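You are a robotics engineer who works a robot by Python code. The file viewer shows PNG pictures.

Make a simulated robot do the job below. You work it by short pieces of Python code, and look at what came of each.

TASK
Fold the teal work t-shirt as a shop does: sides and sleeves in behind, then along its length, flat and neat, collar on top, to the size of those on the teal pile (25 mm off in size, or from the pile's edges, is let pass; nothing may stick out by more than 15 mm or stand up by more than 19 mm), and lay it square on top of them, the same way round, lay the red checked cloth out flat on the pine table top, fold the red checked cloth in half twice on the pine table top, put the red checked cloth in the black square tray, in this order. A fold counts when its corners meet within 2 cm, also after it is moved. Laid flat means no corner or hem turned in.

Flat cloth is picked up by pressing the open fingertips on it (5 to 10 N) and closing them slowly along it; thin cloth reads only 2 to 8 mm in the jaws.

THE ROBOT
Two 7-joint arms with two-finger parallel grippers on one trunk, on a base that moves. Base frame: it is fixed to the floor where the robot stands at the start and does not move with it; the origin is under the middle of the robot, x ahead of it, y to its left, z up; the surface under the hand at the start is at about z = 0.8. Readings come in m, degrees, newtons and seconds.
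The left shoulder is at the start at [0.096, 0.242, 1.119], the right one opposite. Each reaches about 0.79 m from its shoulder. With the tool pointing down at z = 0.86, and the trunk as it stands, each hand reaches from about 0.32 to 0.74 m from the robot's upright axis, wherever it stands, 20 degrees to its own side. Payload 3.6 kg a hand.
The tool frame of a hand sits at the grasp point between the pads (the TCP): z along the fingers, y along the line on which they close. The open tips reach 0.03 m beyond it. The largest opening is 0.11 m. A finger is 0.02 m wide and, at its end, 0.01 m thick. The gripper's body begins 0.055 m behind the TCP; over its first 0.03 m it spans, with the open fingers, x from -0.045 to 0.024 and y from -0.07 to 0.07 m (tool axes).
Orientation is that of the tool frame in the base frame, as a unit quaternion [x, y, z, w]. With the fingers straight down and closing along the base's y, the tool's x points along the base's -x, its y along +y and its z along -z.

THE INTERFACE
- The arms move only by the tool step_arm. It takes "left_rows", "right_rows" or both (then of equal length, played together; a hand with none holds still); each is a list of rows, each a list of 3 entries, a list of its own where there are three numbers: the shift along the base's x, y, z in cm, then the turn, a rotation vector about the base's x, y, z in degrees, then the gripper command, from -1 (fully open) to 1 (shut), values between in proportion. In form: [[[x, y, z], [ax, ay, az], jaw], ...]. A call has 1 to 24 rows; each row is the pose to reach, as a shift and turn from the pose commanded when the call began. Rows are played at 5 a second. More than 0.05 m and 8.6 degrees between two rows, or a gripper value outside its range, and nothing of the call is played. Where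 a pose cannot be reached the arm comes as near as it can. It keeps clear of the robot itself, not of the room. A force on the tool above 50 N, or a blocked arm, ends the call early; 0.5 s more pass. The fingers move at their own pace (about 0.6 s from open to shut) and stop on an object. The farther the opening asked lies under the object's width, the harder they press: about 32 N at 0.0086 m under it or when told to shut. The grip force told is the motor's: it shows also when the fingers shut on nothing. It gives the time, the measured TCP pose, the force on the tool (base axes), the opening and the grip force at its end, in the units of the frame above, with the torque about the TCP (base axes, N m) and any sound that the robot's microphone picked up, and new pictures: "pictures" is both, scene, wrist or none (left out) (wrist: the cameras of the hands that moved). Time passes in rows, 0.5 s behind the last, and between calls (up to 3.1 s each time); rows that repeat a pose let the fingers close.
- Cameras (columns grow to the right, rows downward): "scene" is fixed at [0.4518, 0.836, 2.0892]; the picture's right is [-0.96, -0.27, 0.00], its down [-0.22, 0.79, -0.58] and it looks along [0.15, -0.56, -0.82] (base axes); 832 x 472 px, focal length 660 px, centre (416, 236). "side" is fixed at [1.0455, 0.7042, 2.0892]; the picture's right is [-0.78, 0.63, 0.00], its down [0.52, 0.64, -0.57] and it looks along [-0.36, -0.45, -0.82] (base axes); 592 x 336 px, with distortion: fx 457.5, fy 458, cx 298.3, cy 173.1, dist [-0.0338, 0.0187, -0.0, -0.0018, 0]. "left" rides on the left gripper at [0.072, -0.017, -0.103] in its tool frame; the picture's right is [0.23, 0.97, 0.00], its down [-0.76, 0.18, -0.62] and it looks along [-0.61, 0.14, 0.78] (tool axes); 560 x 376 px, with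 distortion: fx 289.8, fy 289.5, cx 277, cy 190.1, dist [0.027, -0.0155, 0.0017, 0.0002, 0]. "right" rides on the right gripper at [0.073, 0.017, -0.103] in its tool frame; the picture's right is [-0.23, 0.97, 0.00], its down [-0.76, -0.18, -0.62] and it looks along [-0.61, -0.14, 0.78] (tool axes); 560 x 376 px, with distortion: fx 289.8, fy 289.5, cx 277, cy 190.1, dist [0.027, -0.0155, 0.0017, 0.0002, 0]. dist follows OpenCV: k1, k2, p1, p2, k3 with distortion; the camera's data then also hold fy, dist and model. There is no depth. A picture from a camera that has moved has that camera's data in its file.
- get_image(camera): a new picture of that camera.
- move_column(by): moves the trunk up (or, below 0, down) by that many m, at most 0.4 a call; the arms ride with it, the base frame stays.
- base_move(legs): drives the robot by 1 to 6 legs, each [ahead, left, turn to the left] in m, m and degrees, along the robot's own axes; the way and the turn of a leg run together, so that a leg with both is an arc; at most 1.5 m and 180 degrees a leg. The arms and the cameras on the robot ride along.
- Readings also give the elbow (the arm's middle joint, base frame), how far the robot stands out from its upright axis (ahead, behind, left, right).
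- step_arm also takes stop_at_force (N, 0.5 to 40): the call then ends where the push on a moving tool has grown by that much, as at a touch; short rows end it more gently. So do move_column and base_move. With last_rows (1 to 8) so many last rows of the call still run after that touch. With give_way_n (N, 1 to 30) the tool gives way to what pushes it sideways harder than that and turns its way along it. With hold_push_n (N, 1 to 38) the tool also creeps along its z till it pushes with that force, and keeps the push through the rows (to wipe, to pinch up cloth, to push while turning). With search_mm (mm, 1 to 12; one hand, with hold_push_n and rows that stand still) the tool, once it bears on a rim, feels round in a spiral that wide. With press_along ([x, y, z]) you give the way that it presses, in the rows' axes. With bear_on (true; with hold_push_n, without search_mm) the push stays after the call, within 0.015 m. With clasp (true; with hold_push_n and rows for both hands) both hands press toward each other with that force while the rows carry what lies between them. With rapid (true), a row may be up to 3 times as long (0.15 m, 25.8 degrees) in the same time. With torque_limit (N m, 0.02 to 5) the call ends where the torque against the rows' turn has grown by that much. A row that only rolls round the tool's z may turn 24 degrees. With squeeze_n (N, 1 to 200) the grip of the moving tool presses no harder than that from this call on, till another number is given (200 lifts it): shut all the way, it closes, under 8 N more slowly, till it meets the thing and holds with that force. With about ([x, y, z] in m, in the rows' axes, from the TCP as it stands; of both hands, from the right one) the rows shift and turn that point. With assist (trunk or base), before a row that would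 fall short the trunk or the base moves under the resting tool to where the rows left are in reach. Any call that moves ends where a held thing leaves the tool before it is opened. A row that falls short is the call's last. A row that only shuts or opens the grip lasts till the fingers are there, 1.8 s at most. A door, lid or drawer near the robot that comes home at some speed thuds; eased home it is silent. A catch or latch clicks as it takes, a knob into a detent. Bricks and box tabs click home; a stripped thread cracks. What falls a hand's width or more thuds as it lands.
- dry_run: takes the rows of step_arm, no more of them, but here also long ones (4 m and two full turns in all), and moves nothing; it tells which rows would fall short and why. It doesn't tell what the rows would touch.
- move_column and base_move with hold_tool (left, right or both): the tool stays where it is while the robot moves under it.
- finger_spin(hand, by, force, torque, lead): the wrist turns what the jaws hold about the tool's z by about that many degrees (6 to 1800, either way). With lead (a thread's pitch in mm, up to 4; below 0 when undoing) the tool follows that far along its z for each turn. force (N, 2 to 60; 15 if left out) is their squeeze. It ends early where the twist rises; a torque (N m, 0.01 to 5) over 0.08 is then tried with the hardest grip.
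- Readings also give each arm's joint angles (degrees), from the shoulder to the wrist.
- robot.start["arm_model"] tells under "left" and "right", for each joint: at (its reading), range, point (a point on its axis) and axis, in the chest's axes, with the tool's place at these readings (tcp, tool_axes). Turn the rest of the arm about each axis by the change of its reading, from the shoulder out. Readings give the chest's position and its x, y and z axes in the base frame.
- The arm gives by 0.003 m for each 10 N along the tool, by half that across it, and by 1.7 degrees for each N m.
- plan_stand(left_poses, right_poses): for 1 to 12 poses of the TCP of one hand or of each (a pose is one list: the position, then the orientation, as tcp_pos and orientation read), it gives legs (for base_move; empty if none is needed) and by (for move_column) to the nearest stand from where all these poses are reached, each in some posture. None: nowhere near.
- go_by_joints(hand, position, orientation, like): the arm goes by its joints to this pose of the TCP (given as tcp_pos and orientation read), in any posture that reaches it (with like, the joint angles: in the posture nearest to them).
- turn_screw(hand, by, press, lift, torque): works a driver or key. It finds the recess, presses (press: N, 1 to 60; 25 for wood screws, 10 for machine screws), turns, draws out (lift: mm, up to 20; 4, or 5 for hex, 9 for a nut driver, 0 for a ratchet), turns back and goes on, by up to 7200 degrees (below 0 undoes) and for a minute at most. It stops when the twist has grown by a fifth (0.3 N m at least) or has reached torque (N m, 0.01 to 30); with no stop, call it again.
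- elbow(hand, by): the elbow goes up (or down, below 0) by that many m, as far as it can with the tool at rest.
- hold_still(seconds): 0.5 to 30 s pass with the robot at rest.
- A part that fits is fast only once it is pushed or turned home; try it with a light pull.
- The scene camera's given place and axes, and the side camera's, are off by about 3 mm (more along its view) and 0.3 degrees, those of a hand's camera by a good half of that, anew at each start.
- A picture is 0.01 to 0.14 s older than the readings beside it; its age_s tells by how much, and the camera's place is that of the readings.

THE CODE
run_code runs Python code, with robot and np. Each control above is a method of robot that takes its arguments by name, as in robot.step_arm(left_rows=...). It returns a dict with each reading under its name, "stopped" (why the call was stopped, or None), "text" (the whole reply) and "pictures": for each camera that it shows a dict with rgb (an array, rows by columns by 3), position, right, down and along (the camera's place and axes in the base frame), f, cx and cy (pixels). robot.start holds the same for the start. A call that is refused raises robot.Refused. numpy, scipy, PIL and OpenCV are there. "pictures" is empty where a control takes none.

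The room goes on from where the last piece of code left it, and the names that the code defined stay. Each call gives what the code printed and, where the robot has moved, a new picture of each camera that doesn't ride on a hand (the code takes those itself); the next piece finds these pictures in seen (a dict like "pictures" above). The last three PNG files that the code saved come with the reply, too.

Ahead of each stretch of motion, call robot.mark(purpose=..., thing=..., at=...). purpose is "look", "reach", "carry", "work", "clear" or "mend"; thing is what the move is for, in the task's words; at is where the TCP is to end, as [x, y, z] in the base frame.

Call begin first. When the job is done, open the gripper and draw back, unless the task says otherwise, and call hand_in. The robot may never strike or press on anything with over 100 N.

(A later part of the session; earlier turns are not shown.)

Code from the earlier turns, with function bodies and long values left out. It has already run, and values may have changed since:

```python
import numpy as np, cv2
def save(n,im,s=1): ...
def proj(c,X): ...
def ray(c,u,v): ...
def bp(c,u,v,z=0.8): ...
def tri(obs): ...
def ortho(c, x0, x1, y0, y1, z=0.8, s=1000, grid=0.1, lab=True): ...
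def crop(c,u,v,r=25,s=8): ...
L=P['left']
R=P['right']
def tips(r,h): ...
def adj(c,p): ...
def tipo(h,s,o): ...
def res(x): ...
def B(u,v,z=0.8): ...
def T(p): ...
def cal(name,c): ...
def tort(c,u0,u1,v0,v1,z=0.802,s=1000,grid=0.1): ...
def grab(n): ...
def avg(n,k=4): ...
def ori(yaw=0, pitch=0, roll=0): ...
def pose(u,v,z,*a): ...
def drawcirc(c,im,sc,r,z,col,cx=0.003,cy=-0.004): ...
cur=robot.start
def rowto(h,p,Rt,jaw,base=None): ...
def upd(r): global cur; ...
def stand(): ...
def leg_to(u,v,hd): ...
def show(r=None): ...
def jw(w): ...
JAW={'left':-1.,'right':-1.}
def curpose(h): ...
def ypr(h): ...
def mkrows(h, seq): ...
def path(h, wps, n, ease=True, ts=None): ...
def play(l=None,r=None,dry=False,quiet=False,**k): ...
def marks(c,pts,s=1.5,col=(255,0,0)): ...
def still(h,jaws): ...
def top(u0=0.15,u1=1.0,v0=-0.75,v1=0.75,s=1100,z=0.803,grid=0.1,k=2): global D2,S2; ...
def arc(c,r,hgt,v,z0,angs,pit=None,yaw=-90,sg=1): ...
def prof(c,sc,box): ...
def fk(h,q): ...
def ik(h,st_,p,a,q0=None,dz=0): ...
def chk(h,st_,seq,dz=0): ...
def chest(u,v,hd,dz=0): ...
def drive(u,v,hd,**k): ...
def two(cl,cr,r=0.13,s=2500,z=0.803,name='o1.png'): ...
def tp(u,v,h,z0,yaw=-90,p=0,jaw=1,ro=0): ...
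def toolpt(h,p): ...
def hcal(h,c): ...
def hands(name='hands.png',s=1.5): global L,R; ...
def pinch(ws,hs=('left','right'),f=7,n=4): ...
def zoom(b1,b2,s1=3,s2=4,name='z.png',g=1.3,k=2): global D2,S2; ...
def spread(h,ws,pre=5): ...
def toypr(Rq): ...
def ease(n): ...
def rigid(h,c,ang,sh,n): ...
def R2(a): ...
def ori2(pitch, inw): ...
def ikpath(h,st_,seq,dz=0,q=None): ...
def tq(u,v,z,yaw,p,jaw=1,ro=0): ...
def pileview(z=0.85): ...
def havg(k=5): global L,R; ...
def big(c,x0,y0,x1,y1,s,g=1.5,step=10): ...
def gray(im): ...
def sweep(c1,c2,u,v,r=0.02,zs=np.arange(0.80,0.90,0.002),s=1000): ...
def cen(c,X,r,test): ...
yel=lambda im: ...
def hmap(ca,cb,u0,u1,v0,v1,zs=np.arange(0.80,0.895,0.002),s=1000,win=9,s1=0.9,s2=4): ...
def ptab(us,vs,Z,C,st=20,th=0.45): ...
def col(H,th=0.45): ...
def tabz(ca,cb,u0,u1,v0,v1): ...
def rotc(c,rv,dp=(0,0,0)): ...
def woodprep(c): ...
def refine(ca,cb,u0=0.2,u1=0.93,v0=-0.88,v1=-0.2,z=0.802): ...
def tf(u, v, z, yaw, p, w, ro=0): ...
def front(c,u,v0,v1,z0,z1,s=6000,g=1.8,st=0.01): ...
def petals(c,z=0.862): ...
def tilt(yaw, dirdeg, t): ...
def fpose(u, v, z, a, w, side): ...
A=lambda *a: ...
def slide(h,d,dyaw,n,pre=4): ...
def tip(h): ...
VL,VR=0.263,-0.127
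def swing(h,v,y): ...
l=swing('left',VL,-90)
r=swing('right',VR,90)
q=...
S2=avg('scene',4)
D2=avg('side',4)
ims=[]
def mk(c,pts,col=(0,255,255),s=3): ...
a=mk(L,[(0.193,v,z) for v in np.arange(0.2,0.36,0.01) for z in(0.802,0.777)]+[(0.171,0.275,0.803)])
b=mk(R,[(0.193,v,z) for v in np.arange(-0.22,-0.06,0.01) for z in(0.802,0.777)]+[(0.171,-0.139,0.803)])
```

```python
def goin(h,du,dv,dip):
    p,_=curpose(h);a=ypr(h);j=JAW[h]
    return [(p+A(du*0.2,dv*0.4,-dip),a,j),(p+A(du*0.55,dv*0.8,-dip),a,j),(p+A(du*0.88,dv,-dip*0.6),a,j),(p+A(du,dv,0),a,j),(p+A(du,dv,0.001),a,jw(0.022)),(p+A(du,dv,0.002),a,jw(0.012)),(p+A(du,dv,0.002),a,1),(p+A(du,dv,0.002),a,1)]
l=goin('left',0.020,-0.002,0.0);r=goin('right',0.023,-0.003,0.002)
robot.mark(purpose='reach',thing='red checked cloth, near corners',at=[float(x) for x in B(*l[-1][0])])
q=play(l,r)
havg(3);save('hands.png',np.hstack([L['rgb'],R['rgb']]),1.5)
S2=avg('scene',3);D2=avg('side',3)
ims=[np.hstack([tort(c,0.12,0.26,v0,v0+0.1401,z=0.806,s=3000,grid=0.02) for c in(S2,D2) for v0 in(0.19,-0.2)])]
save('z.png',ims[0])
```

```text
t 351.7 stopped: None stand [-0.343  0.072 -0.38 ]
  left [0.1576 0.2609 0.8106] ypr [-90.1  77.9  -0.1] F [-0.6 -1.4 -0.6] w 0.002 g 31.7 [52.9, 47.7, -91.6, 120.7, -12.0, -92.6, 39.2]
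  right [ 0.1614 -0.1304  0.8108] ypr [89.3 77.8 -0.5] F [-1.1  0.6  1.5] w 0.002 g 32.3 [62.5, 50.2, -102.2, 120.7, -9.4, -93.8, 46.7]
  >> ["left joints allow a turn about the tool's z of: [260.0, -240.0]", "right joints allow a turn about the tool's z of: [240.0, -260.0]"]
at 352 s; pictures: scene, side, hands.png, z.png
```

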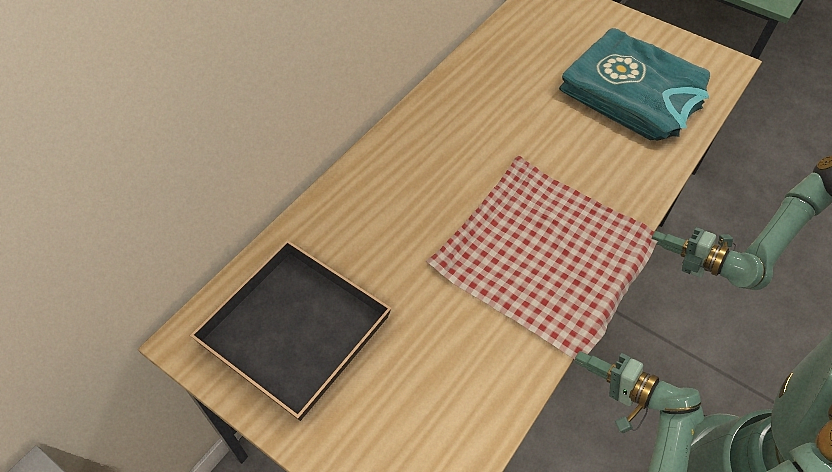

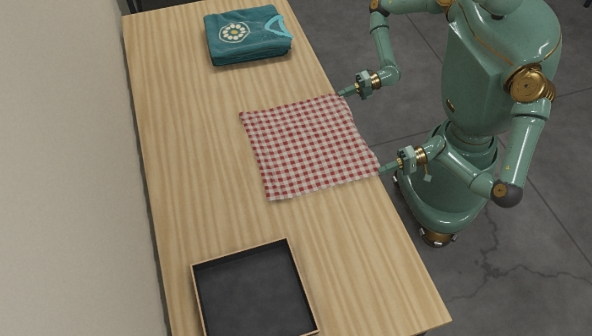

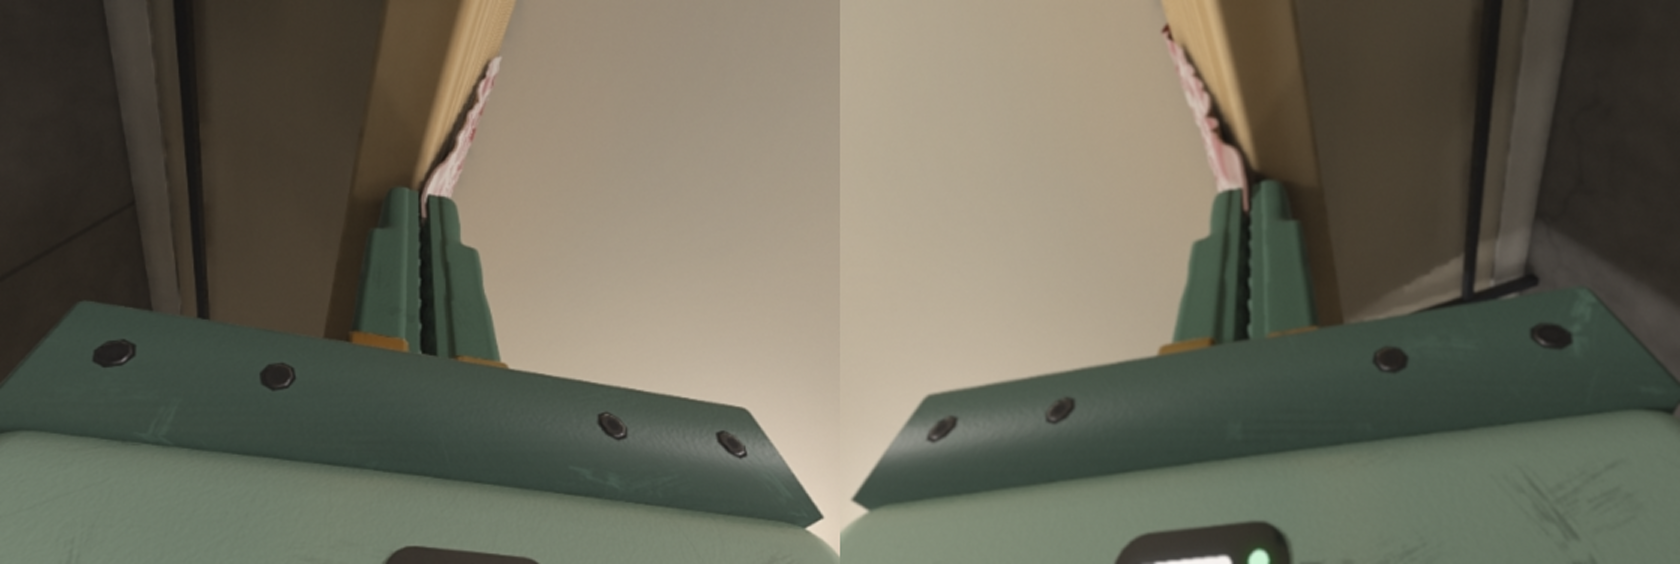

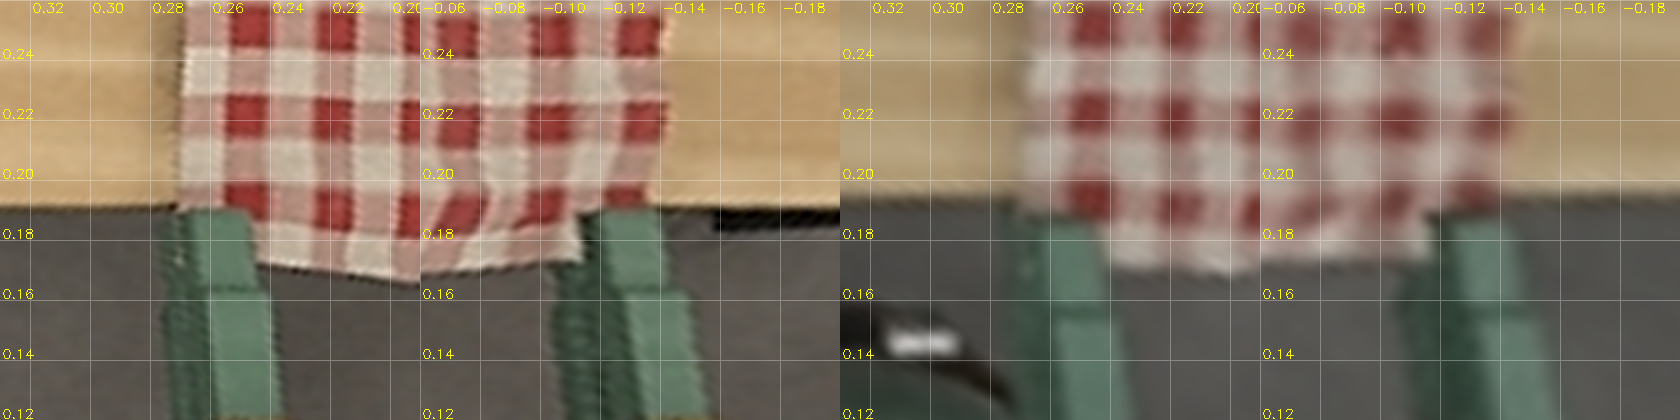

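```python
def up1(h,v,y):
    w=[tq(0.189,v,0.822,y,74),tq(0.218,v,0.862,y,58),tq(0.285,v,0.93,y,36),tq(0.368,v,0.992,y,18)]
    return path(h,w,15)
l=up1('left',0.261,-90);r=up1('right',-0.1305,90)
q=play(l,r,dry=True)
if 'every row' in q['text']:
    robot.mark(purpose='work',thing='red checked cloth, first fold',at=[float(x) for x in B(*l[-1][0])])
    q=play(l,r)
    havg(2);save('hands.png',np.hstack([L['rgb'],R['rgb']]),1.5)
    zoom((400,120,700,400),(210,60,420,230),3,4)
```

```text
every row is in reach
t 355.3 stopped: None stand [-0.343  0.072 -0.38 ]
  left [0.3595 0.261  1.0203] ypr [-90.2  17.9  -0.2] F [-0.3 -0.6 -0.4] w 0.002 g 31.8 [101.4, 19.9, -68.6, 57.0, 104.2, -112.6, -19.9]
  right [ 0.3588 -0.1303  1.0196] ypr [90.3 18.2  0.3] F [-0.2  0.   0.7] w 0.002 g 32.2 [107.9, 23.8, -83.3, 57.7, 111.8, -102.7, -24.6]
  >> ["left joints allow a turn about the tool's z of: [150.0, -200.0]", "right joints allow a turn about the tool's z of: [220.0, -150.0]"]
at 356 s; pictures: scene, side, hands.png, z.png
```

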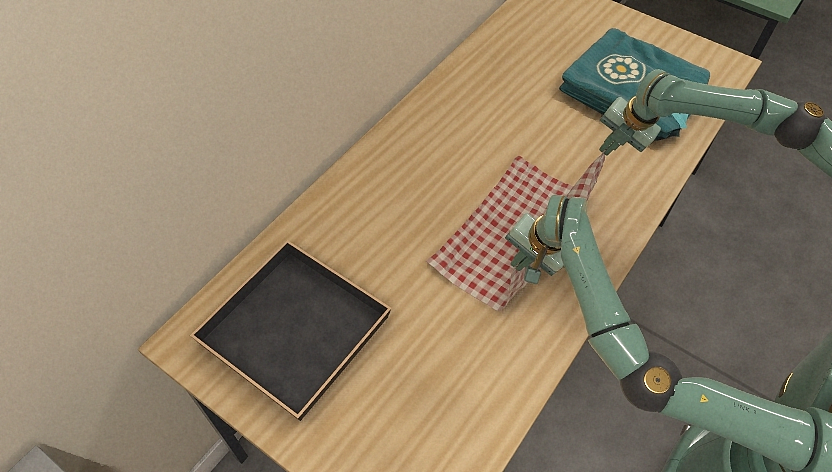

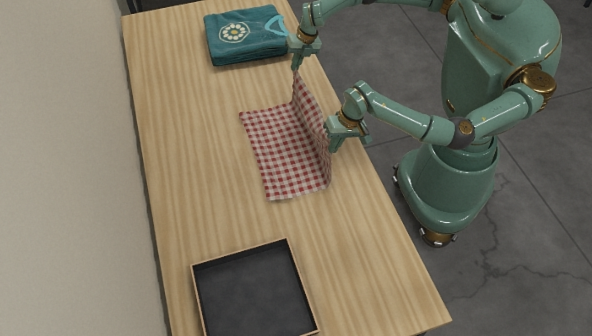

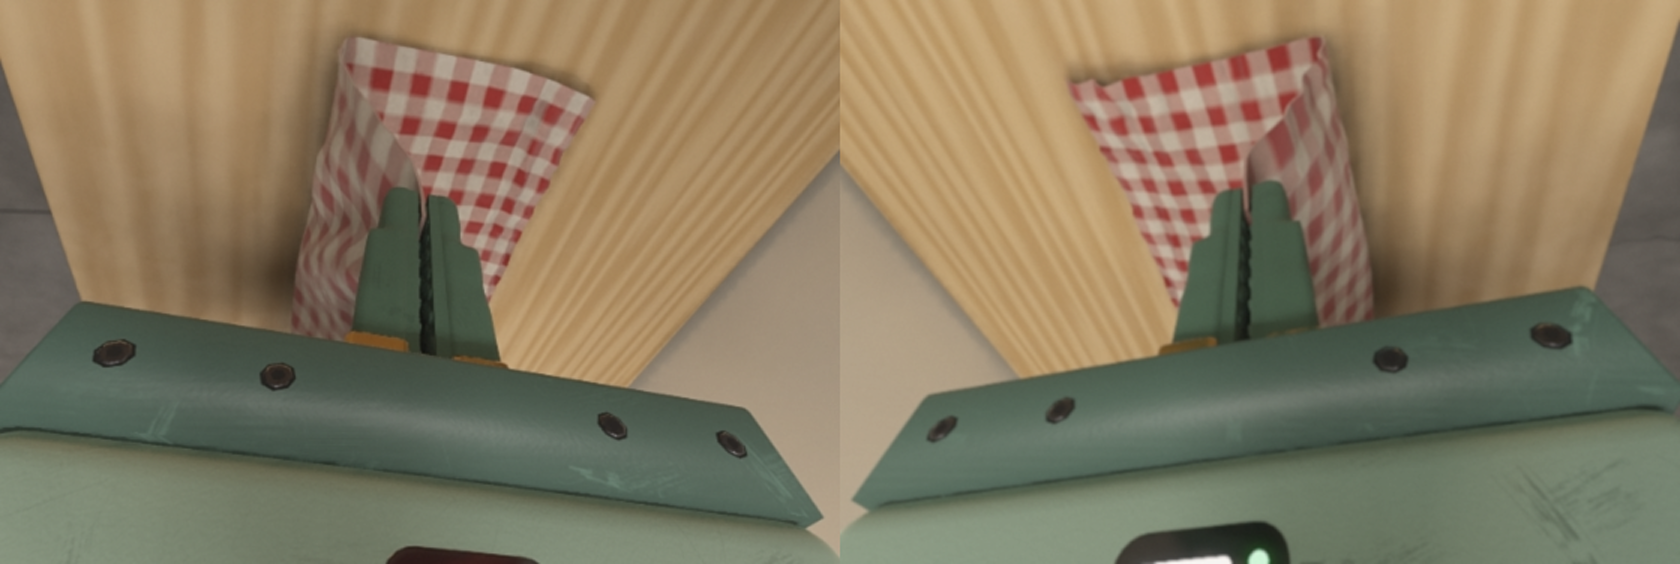

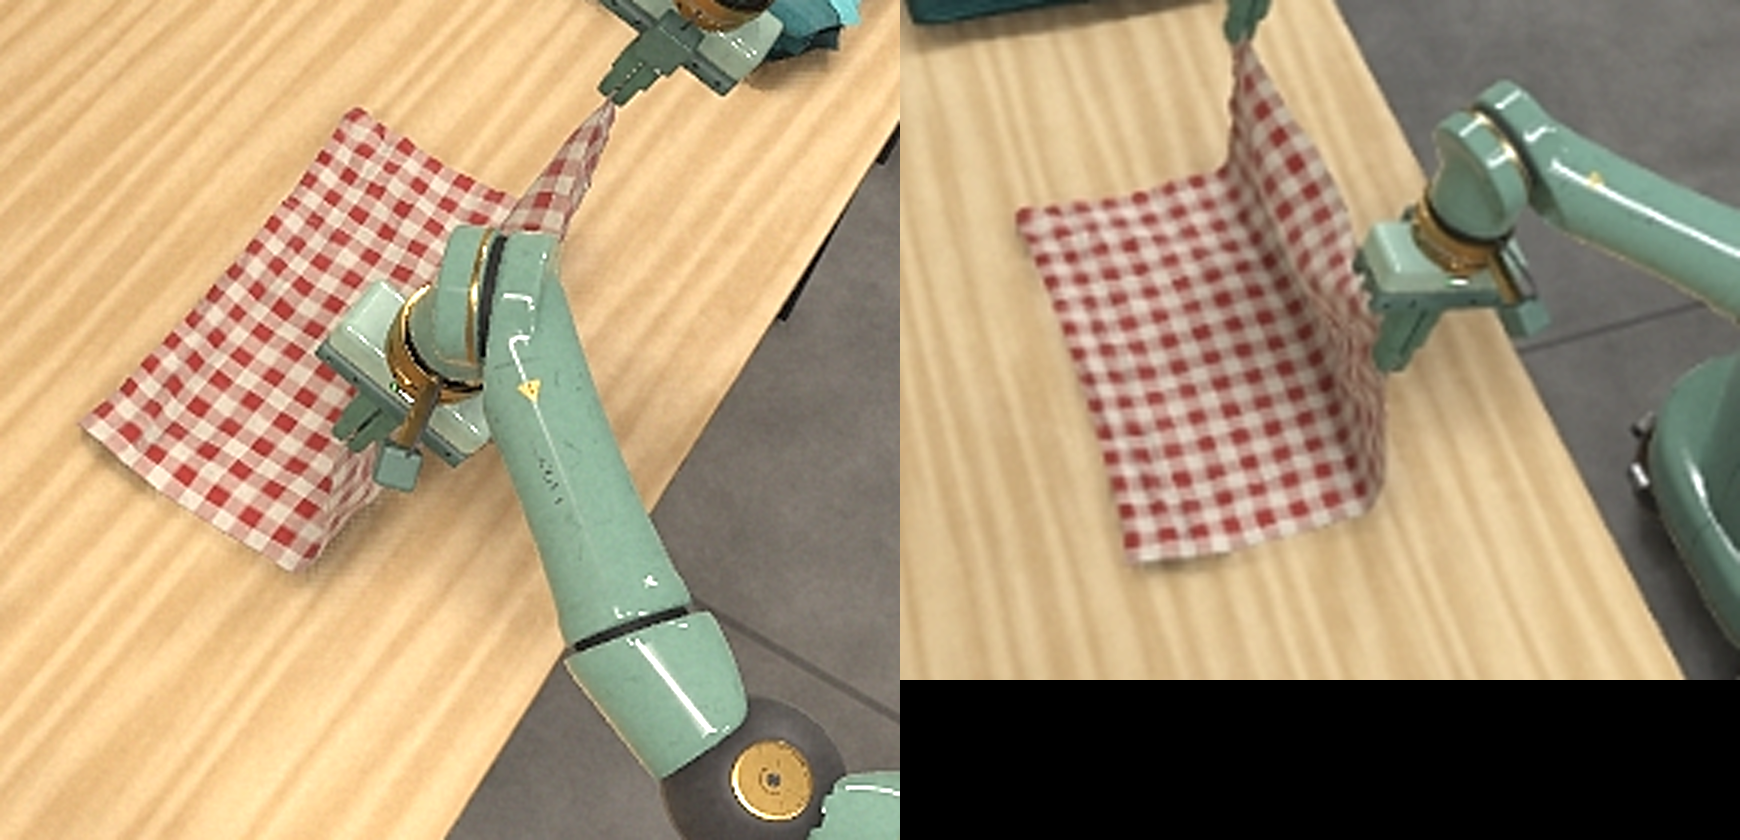

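```python
for su in(-0.07,-0.04):
    st=(su,0.066,0)
    print(su)
    for h,v,y in(('left',0.255,-90),('right',-0.135,90)):
        seq=[(A(0.36,v,1.02),(y,18,0)),(A(0.46,v,0.97),(y,0,0)),(A(0.575,v,0.84),(y,-10,0)),(A(0.58,v,0.84),(y,-20,0)),(A(0.60,v,0.84),(y,-10,0)),(A(0.62,v,0.87),(y,0,0))]
        chk(h,st,seq)
S2=avg('scene',3);D2=avg('side',3)
save('o1.png',np.hstack([tort(c,0.3,0.65,-0.22,0.34,z=0.806,s=1500,grid=0.05) for c in (S2,D2)]))
```

```text
-0.07
   left [0.36  0.255 1.02 ] (-90, 18, 0) [ 113.   52.  -84.  133.  125. -114.   29.] 0.0 0.0
   left [0.46  0.255 0.97 ] (-90, 0, 0) [ 104.   39.  -85.   97.  132. -119.    8.] 0.0 0.0
   left [0.575 0.255 0.84 ] (-90, -10, 0) [  92.    9.  -85.   30.  123. -113.  -32.] 0.0 0.0
   left [0.58  0.255 0.84 ] (-90, -20, 0) [  93.    1.  -84.   11.  126. -119.  -39.] 13.3 4.9
   left [0.6   0.255 0.84 ] (-90, -10, 0) [  93.    0.  -85.   11.  120. -108.  -45.] 7.3 2.7
   left [0.62  0.255 0.87 ] (-90, 0, 0) [  96.    3.  -86.   17.  117. -103.  -44.] 0.0 0.0
   right [ 0.36  -0.135  1.02 ] (90, 18, 0) [ 122.   54.  -94.  133.  123. -106.   23.] 0.0 0.0
   right [ 0.46  -0.135  0.97 ] (90, 0, 0) [ 111.   41.  -94.   97.  132. -110.    2.] 0.0 0.0
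   right [ 0.575 -0.135  0.84 ] (90, -10, 0) [  94.   11.  -93.   31.  129. -110.  -34.] 0.0 0.0
   right [ 0.58  -0.135  0.84 ] (90, -20, 0) [  94.    2.  -95.   11.  136. -118.  -41.] 13.0 4.8
   right [ 0.6   -0.135  0.84 ] (90, -10, 0) [  95.    1. -100.   11.  134. -107.  -47.] 6.9 2.6
   right [ 0.62  -0.135  0.87 ] (90, 0, 0) [  97.   -2. -101.    5.  132. -101.  -52.] 0.3 0.1
-0.04
   left [0.36  0.255 1.02 ] (-90, 18, 0) [ 116.   53.  -85.  139.  127. -114.   33.] 0.0 0.0
   left [0.46  0.255 0.97 ] (-90, 0, 0) [ 105.   42.  -86.  105.  133. -117.   12.] 0.0 0.0
   left [0.575 0.255 0.84 ] (-90, -10, 0) [  91.   20.  -85.   52.  124. -113.  -20.] 0.0 0.0
   left [0.58  0.255 0.84 ] (-90, -20, 0) [  92.    2.  -82.   14.  129. -126.  -33.] 0.0 0.0
   left [0.6   0.255 0.84 ] (-90, -10, 0) [  91.   12.  -83.   35.  121. -114.  -29.] 0.0 0.0
   left [0.62  0.255 0.87 ] (-90, 0, 0) [  93.   17.  -82.   48.  114. -107.  -26.] 0.0 0.0
   right [ 0.36  -0.135  1.02 ] (90, 18, 0) [ 124.   56.  -94.  139.  125. -106.   27.] 0.0 0.0
   right [ 0.46  -0.135  0.97 ] (90, 0, 0) [ 112.   44.  -95.  105.  132. -109.    6.] 0.0 0.0
   right [ 0.575 -0.135  0.84 ] (90, -10, 0) [  95.   21.  -94.   52.  128. -108.  -24.] 0.0 0.0
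   right [ 0.58  -0.135  0.84 ] (90, -20, 0) [  93.    5.  -90.   18.  136. -125.  -33.] 0.0 0.0
   right [ 0.6   -0.135  0.84 ] (90, -10, 0) [  93.   13.  -91.   36.  127. -111.  -32.] 0.0 0.0
   right [ 0.62  -0.135  0.87 ] (90, 0, 0) [  96.   19.  -90.   48.  119. -102.  -29.] 0.0 0.0
at 356 s; pictures: o1.png
```

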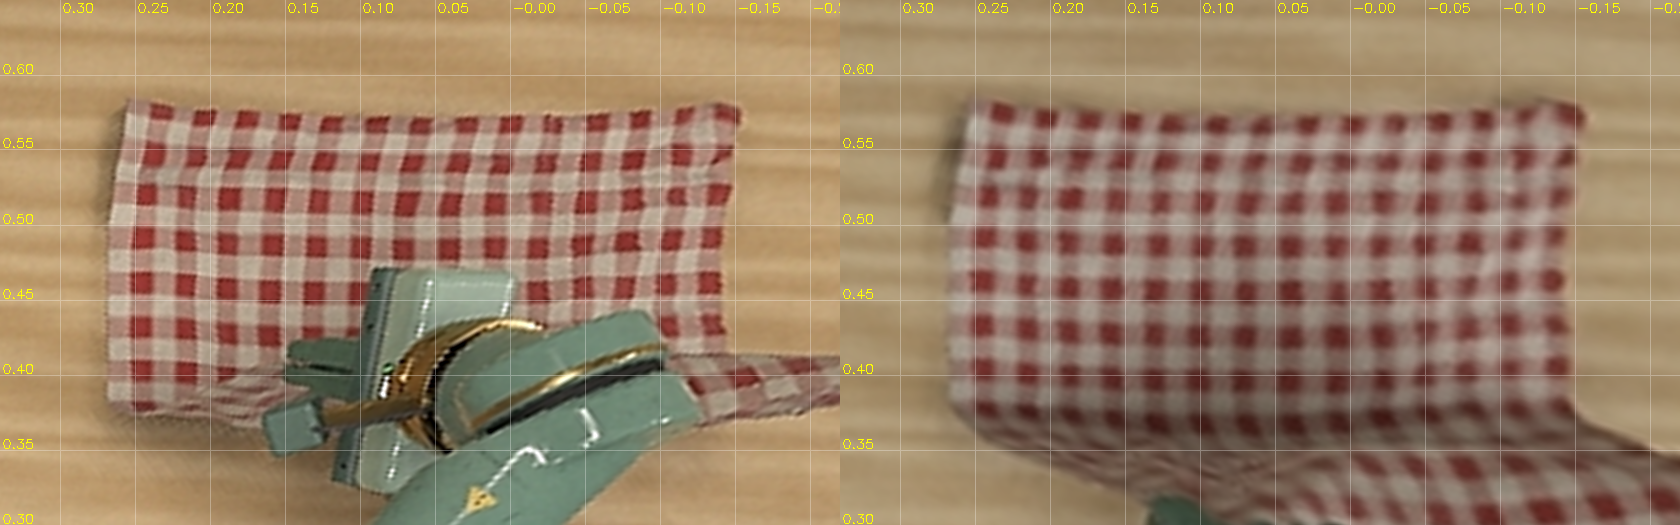

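```python
robot.mark(purpose='work',thing='red checked cloth, first fold',at=[float(x) for x in cur['left_tcp_pos']])
q=drive(-0.045,0.068,-0.38,hold_tool='both')
print(q['text'][-600:])
havg(3);save('hands.png',np.hstack([L['rgb'],R['rgb']]),1.5)
a=tort(L,0.36,0.62,0.12,0.34,z=0.806,s=3000,grid=0.02);b=tort(R,0.36,0.62,-0.22,0.0,z=0.806,s=3000,grid=0.02)
save('z.png',np.hstack([a,b]))
```

```text
t 362.8 stopped: None stand [-0.045  0.072 -0.38 ]
  left [0.3609 0.2596 1.0206] ypr [-90.4  18.   -0.3] F [ 0.4 -0.5 -0.6] w 0.002 g 32.4 [112.3, 52.7, -80.4, 138.7, 128.9, -117.8, 35.3]
  right [ 0.3598 -0.1323  1.0206] ypr [90.  17.8  0.1] F [-0.3 -0.6  0.4] w 0.002 g 32.2 [121.6, 56.4, -90.6, 138.9, 126.0, -108.9, 27.1]
w: [0.4411, 0.4129, 1.1591]
right_tcp_pos: [0.2884, -0.2525, 1.0206]
right_orientation: [-0.559, 0.814, -0.127, 0.088]
right_contact_force: [-0.5, -0.4, 0.4]
right_moment: [0.05, -0.09, 0.02]
right_width: 0.002
right_grasp_force: 32.2
right_joint angles: [121.6, 56.4, -90.6, 138.9, 126.0, -108.9, 27.1]
right_elbow: [0.0713, -0.471, 1.1821]
trunk travel left (down, up): [-0.234, 0.529]
robot x, y, heading: [-0.016, 0.0833, -21.4]
stands out: [0.44, 0.31, 0.54, 0.55]
chest position: [0.0574, 0.0556, 1.1213]
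chest axes: [[0.9098, -0.3562, -0.213], [0.3646, 0.9312, 0.0], [0.1983, -0.0777, 0.9771]]
at 363 s; pictures: scene, side, hands.png, z.png
```

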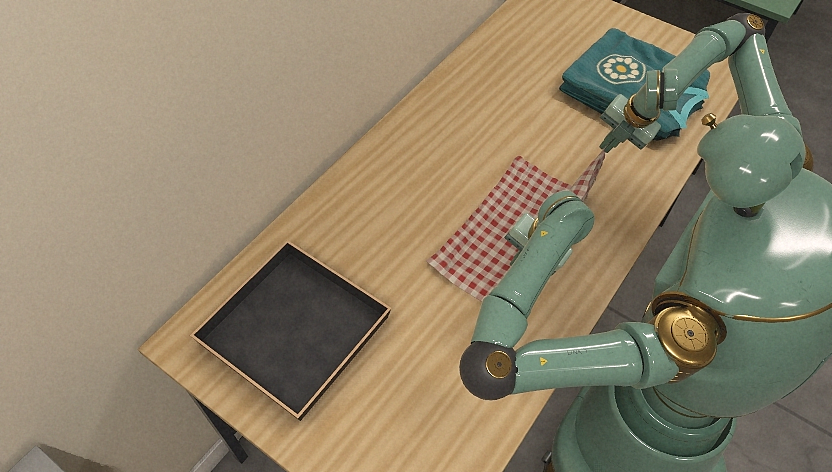

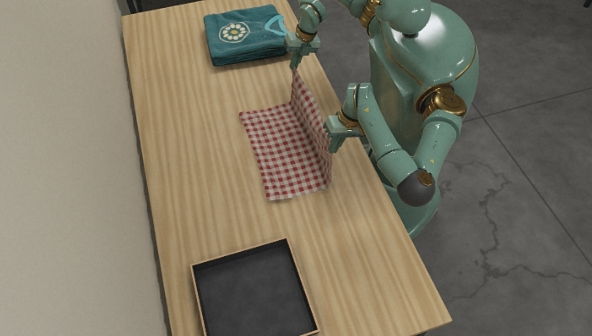

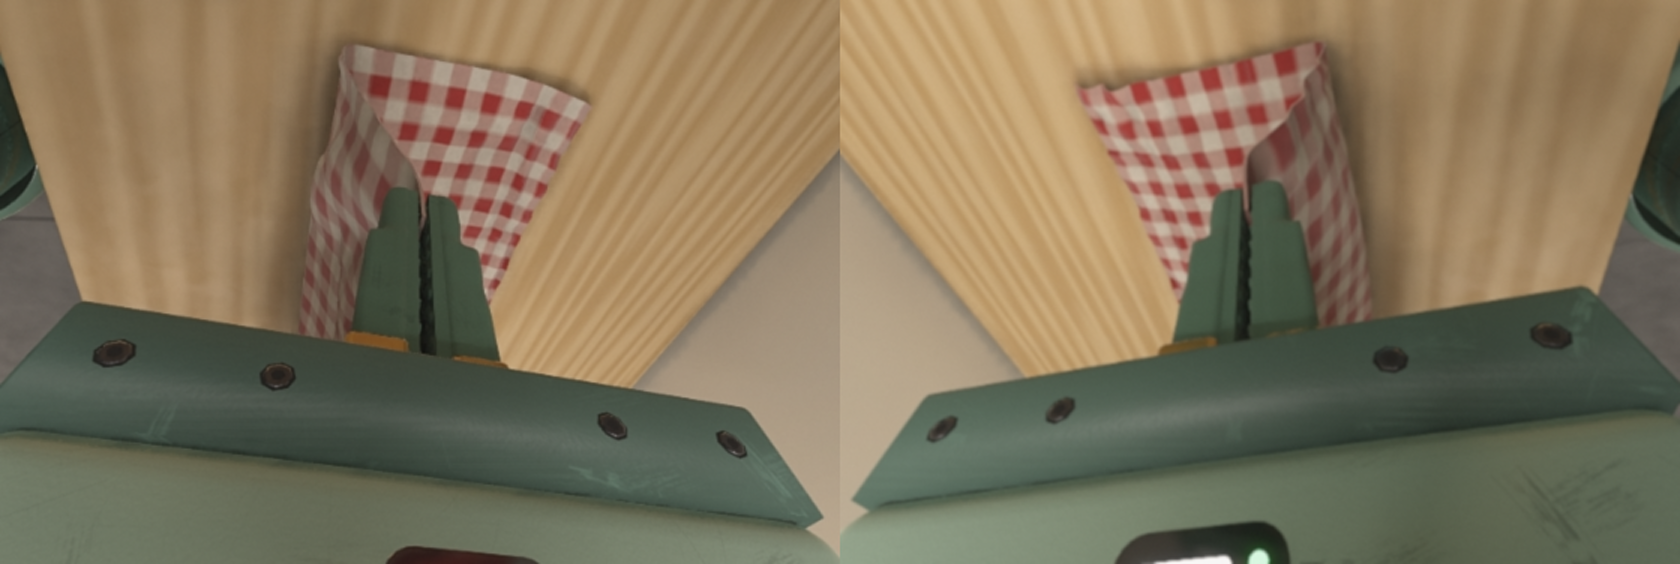

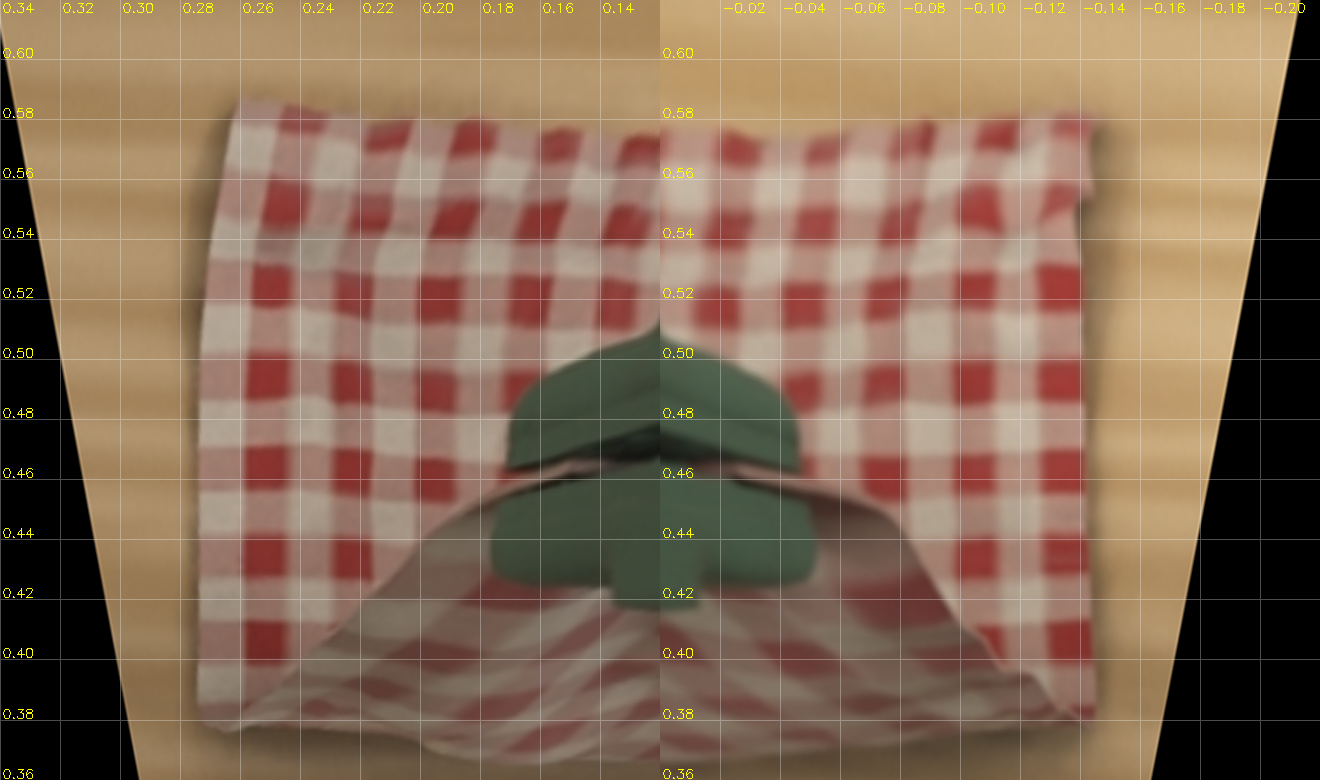

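```python
def dn1(h,v,y,ue):
    v0=tip(h)[1]
    w=[tq(0.43,v0+(v-v0)*0.4,0.965,y,4),tq(0.50,v0+(v-v0)*0.8,0.902,y,-8),tq(ue,v,0.842,y,-15)]
    return path(h,w,13)
l=dn1('left',0.254,-90,0.548);r=dn1('right',-0.1375,90,0.545)
q=play(l,r,dry=True)
if 'every row' in q['text']:
    robot.mark(purpose='work',thing='red checked cloth, first fold',at=[float(x) for x in B(*l[-1][0])])
    q=play(l,r)
    havg(3);save('hands.png',np.hstack([L['rgb'],R['rgb']]),1.5)
    a=tort(L,0.36,0.62,0.12,0.34,z=0.806,s=3000,grid=0.02);b=tort(R,0.36,0.62,-0.22,0.0,z=0.806,s=3000,grid=0.02)
    save('z.png',np.hstack([a,b]))
    S2=avg('scene',3);D2=avg('side',3)
    save('o1.png',np.hstack([tort(c,0.3,0.65,-0.22,0.34,z=0.806,s=1500,grid=0.05) for c in (S2,D2)]))
```

```text
every row is in reach
t 366.4 stopped: None stand [-0.045  0.072 -0.38 ]
  left [0.5561 0.2543 0.8702] ypr [-90.1 -14.8   0.2] F [ 0.4 -0.2  0.3] w 0.002 g 31.8 [92.6, 20.9, -82.9, 56.2, 132.6, -124.6, -10.5]
  right [ 0.5529 -0.1377  0.8712] ypr [ 89.9 -14.9   0.1] F [-0.6  0.5 -0.5] w 0.002 g 31.8 [97.5, 23.9, -93.5, 57.5, 136.9, -117.4, -17.2]
  >> ["left joints allow a turn about the tool's z of: [180.0, -200.0]", "right joints allow a turn about the tool's z of: [210.0, -180.0]"]
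at 367 s; pictures: scene, side, hands.png, z.png, o1.png
```

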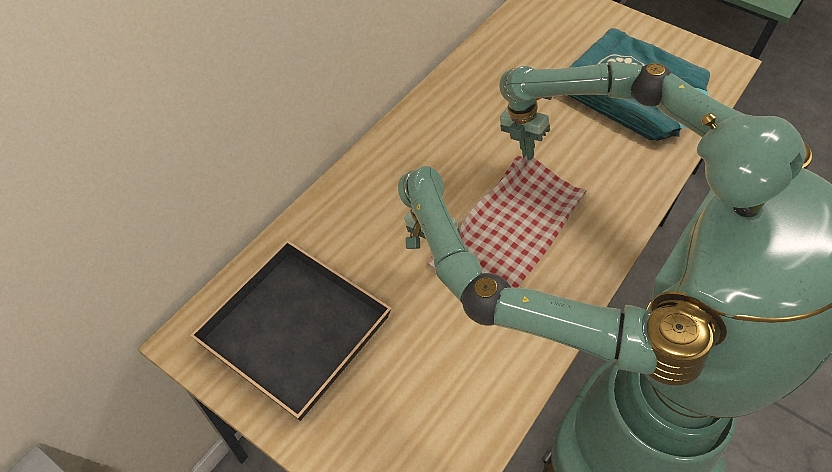

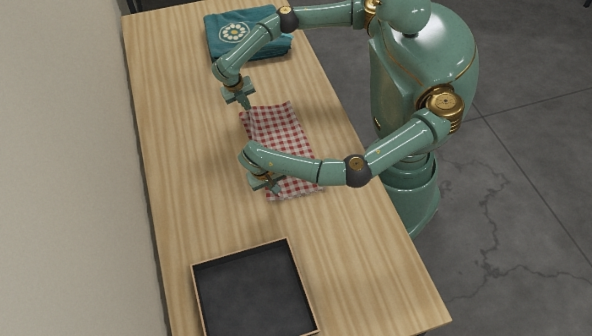

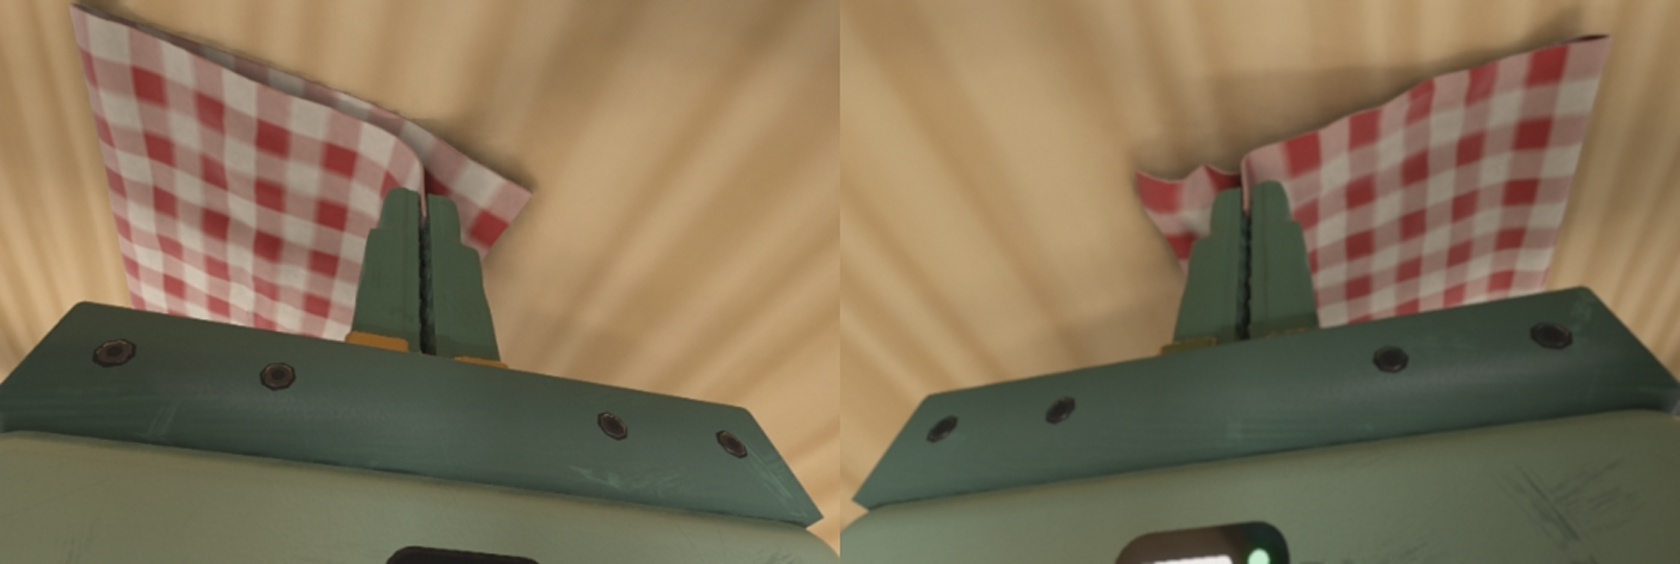

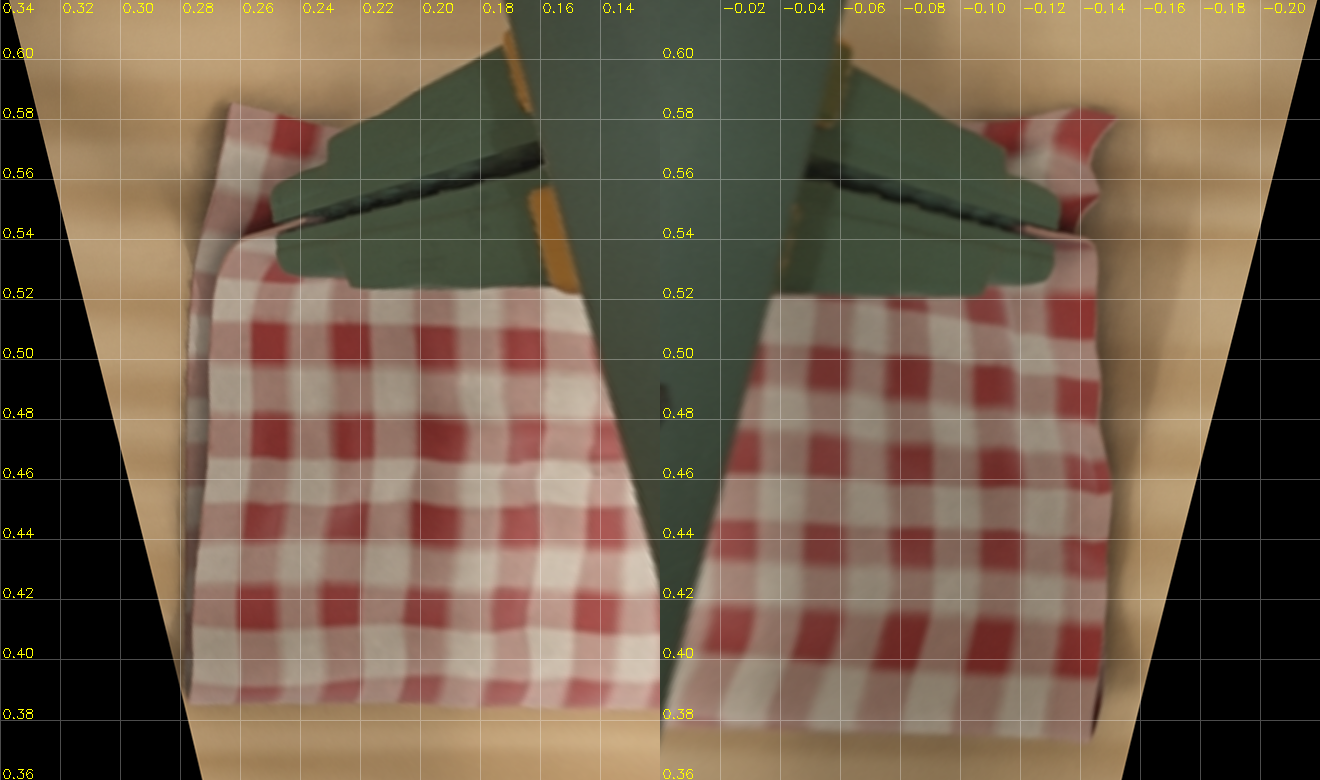

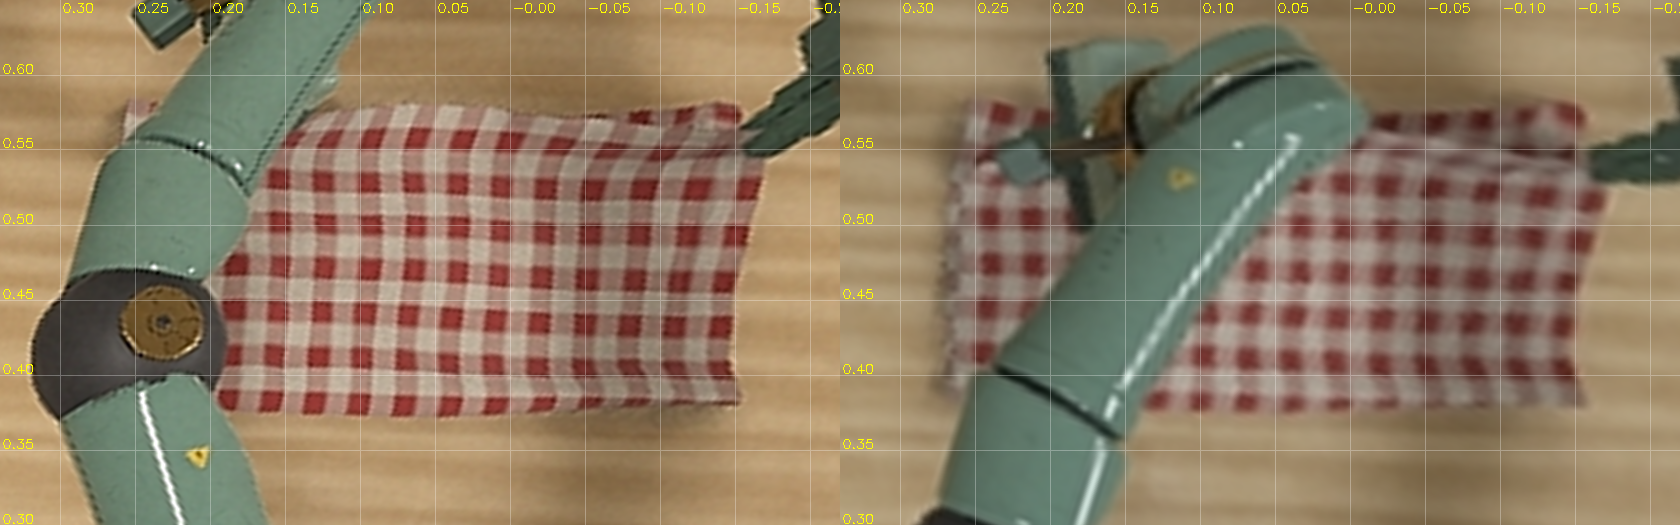

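```python
def setdown(h,ue,v,y,z,pit=-15):
    a=path(h,[tq(ue,v,z,y,pit)],4)
    def rw(*x):
        t=tq(*x);return (A(*t[:3]),A(*t[3:6]),t[6])
    a+=[rw(ue+0.004,v,z,y,pit,jw(0.011)),rw(ue+0.011,v,z,y,pit,jw(0.02)),rw(ue+0.02,v,z,y,pit+2,jw(0.026)),rw(ue+0.03,v,z,y,pit+5,jw(0.026)),rw(ue+0.04,v,z+0.003,y,pit+8,jw(0.026)),rw(ue+0.046,v,z+0.018,y,pit+12,jw(0.026)),rw(ue+0.04,v,z+0.04,y,pit+15,jw(0.04)),rw(ue+0.025,v,z+0.058,y,pit+15,jw(0.06))]
    return a
l=setdown('left',0.563,0.2545,-90,0.819);r=setdown('right',0.560,-0.138,90,0.822)
q=play(l,r,dry=True)
if 'every row' in q['text']:
    robot.mark(purpose='work',thing='red checked cloth, first fold',at=[float(x) for x in B(*l[3][0])])
    q=play(l[:4],r[:4],quiet=True)
    robot.mark(purpose='clear',thing='red checked cloth',at=[float(x) for x in B(*l[-1][0])])
    q=play(l[4:],r[4:])
    havg(3);save('hands.png',np.hstack([L['rgb'],R['rgb']]),1.5)
    a=tort(L,0.36,0.62,0.12,0.34,z=0.806,s=3000,grid=0.02);b=tort(R,0.36,0.62,-0.22,0.0,z=0.806,s=3000,grid=0.02)
    save('z.png',np.hstack([a,b]))
    S2=avg('scene',3);D2=avg('side',3)
    save('o1.png',np.hstack([tort(c,0.3,0.65,-0.22,0.34,z=0.806,s=1500,grid=0.05) for c in (S2,D2)]))
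```

```text
every row is in reach
  >> ["left joints allow a turn about the tool's z of: [170.0, -210.0]", "right joints allow a turn about the tool's z of: [210.0, -160.0]"]
t 370.0 stopped: None stand [-0.045  0.072 -0.38 ]
  left [0.589  0.255  0.9068] ypr [-90.   -0.3   0. ] F [ 0.1 -0.1  0.2] w 0.0598 g 0.0 [95.3, 24.7, -80.6, 64.8, 119.3, -114.3, -12.5]
  right [ 0.5855 -0.138   0.9097] ypr [90.3 -0.2 -0.1] F [-0.3 -0.2 -0.1] w 0.0599 g 0.0 [101.9, 27.9, -92.7, 66.1, 124.4, -105.9, -18.9]
  >> ["left joints allow a turn about the tool's z of: [170.0, -210.0]", "right joints allow a turn about the tool's z of: [210.0, -160.0]"]
at 370 s; pictures: scene, side, hands.png, z.png, o1.png
```

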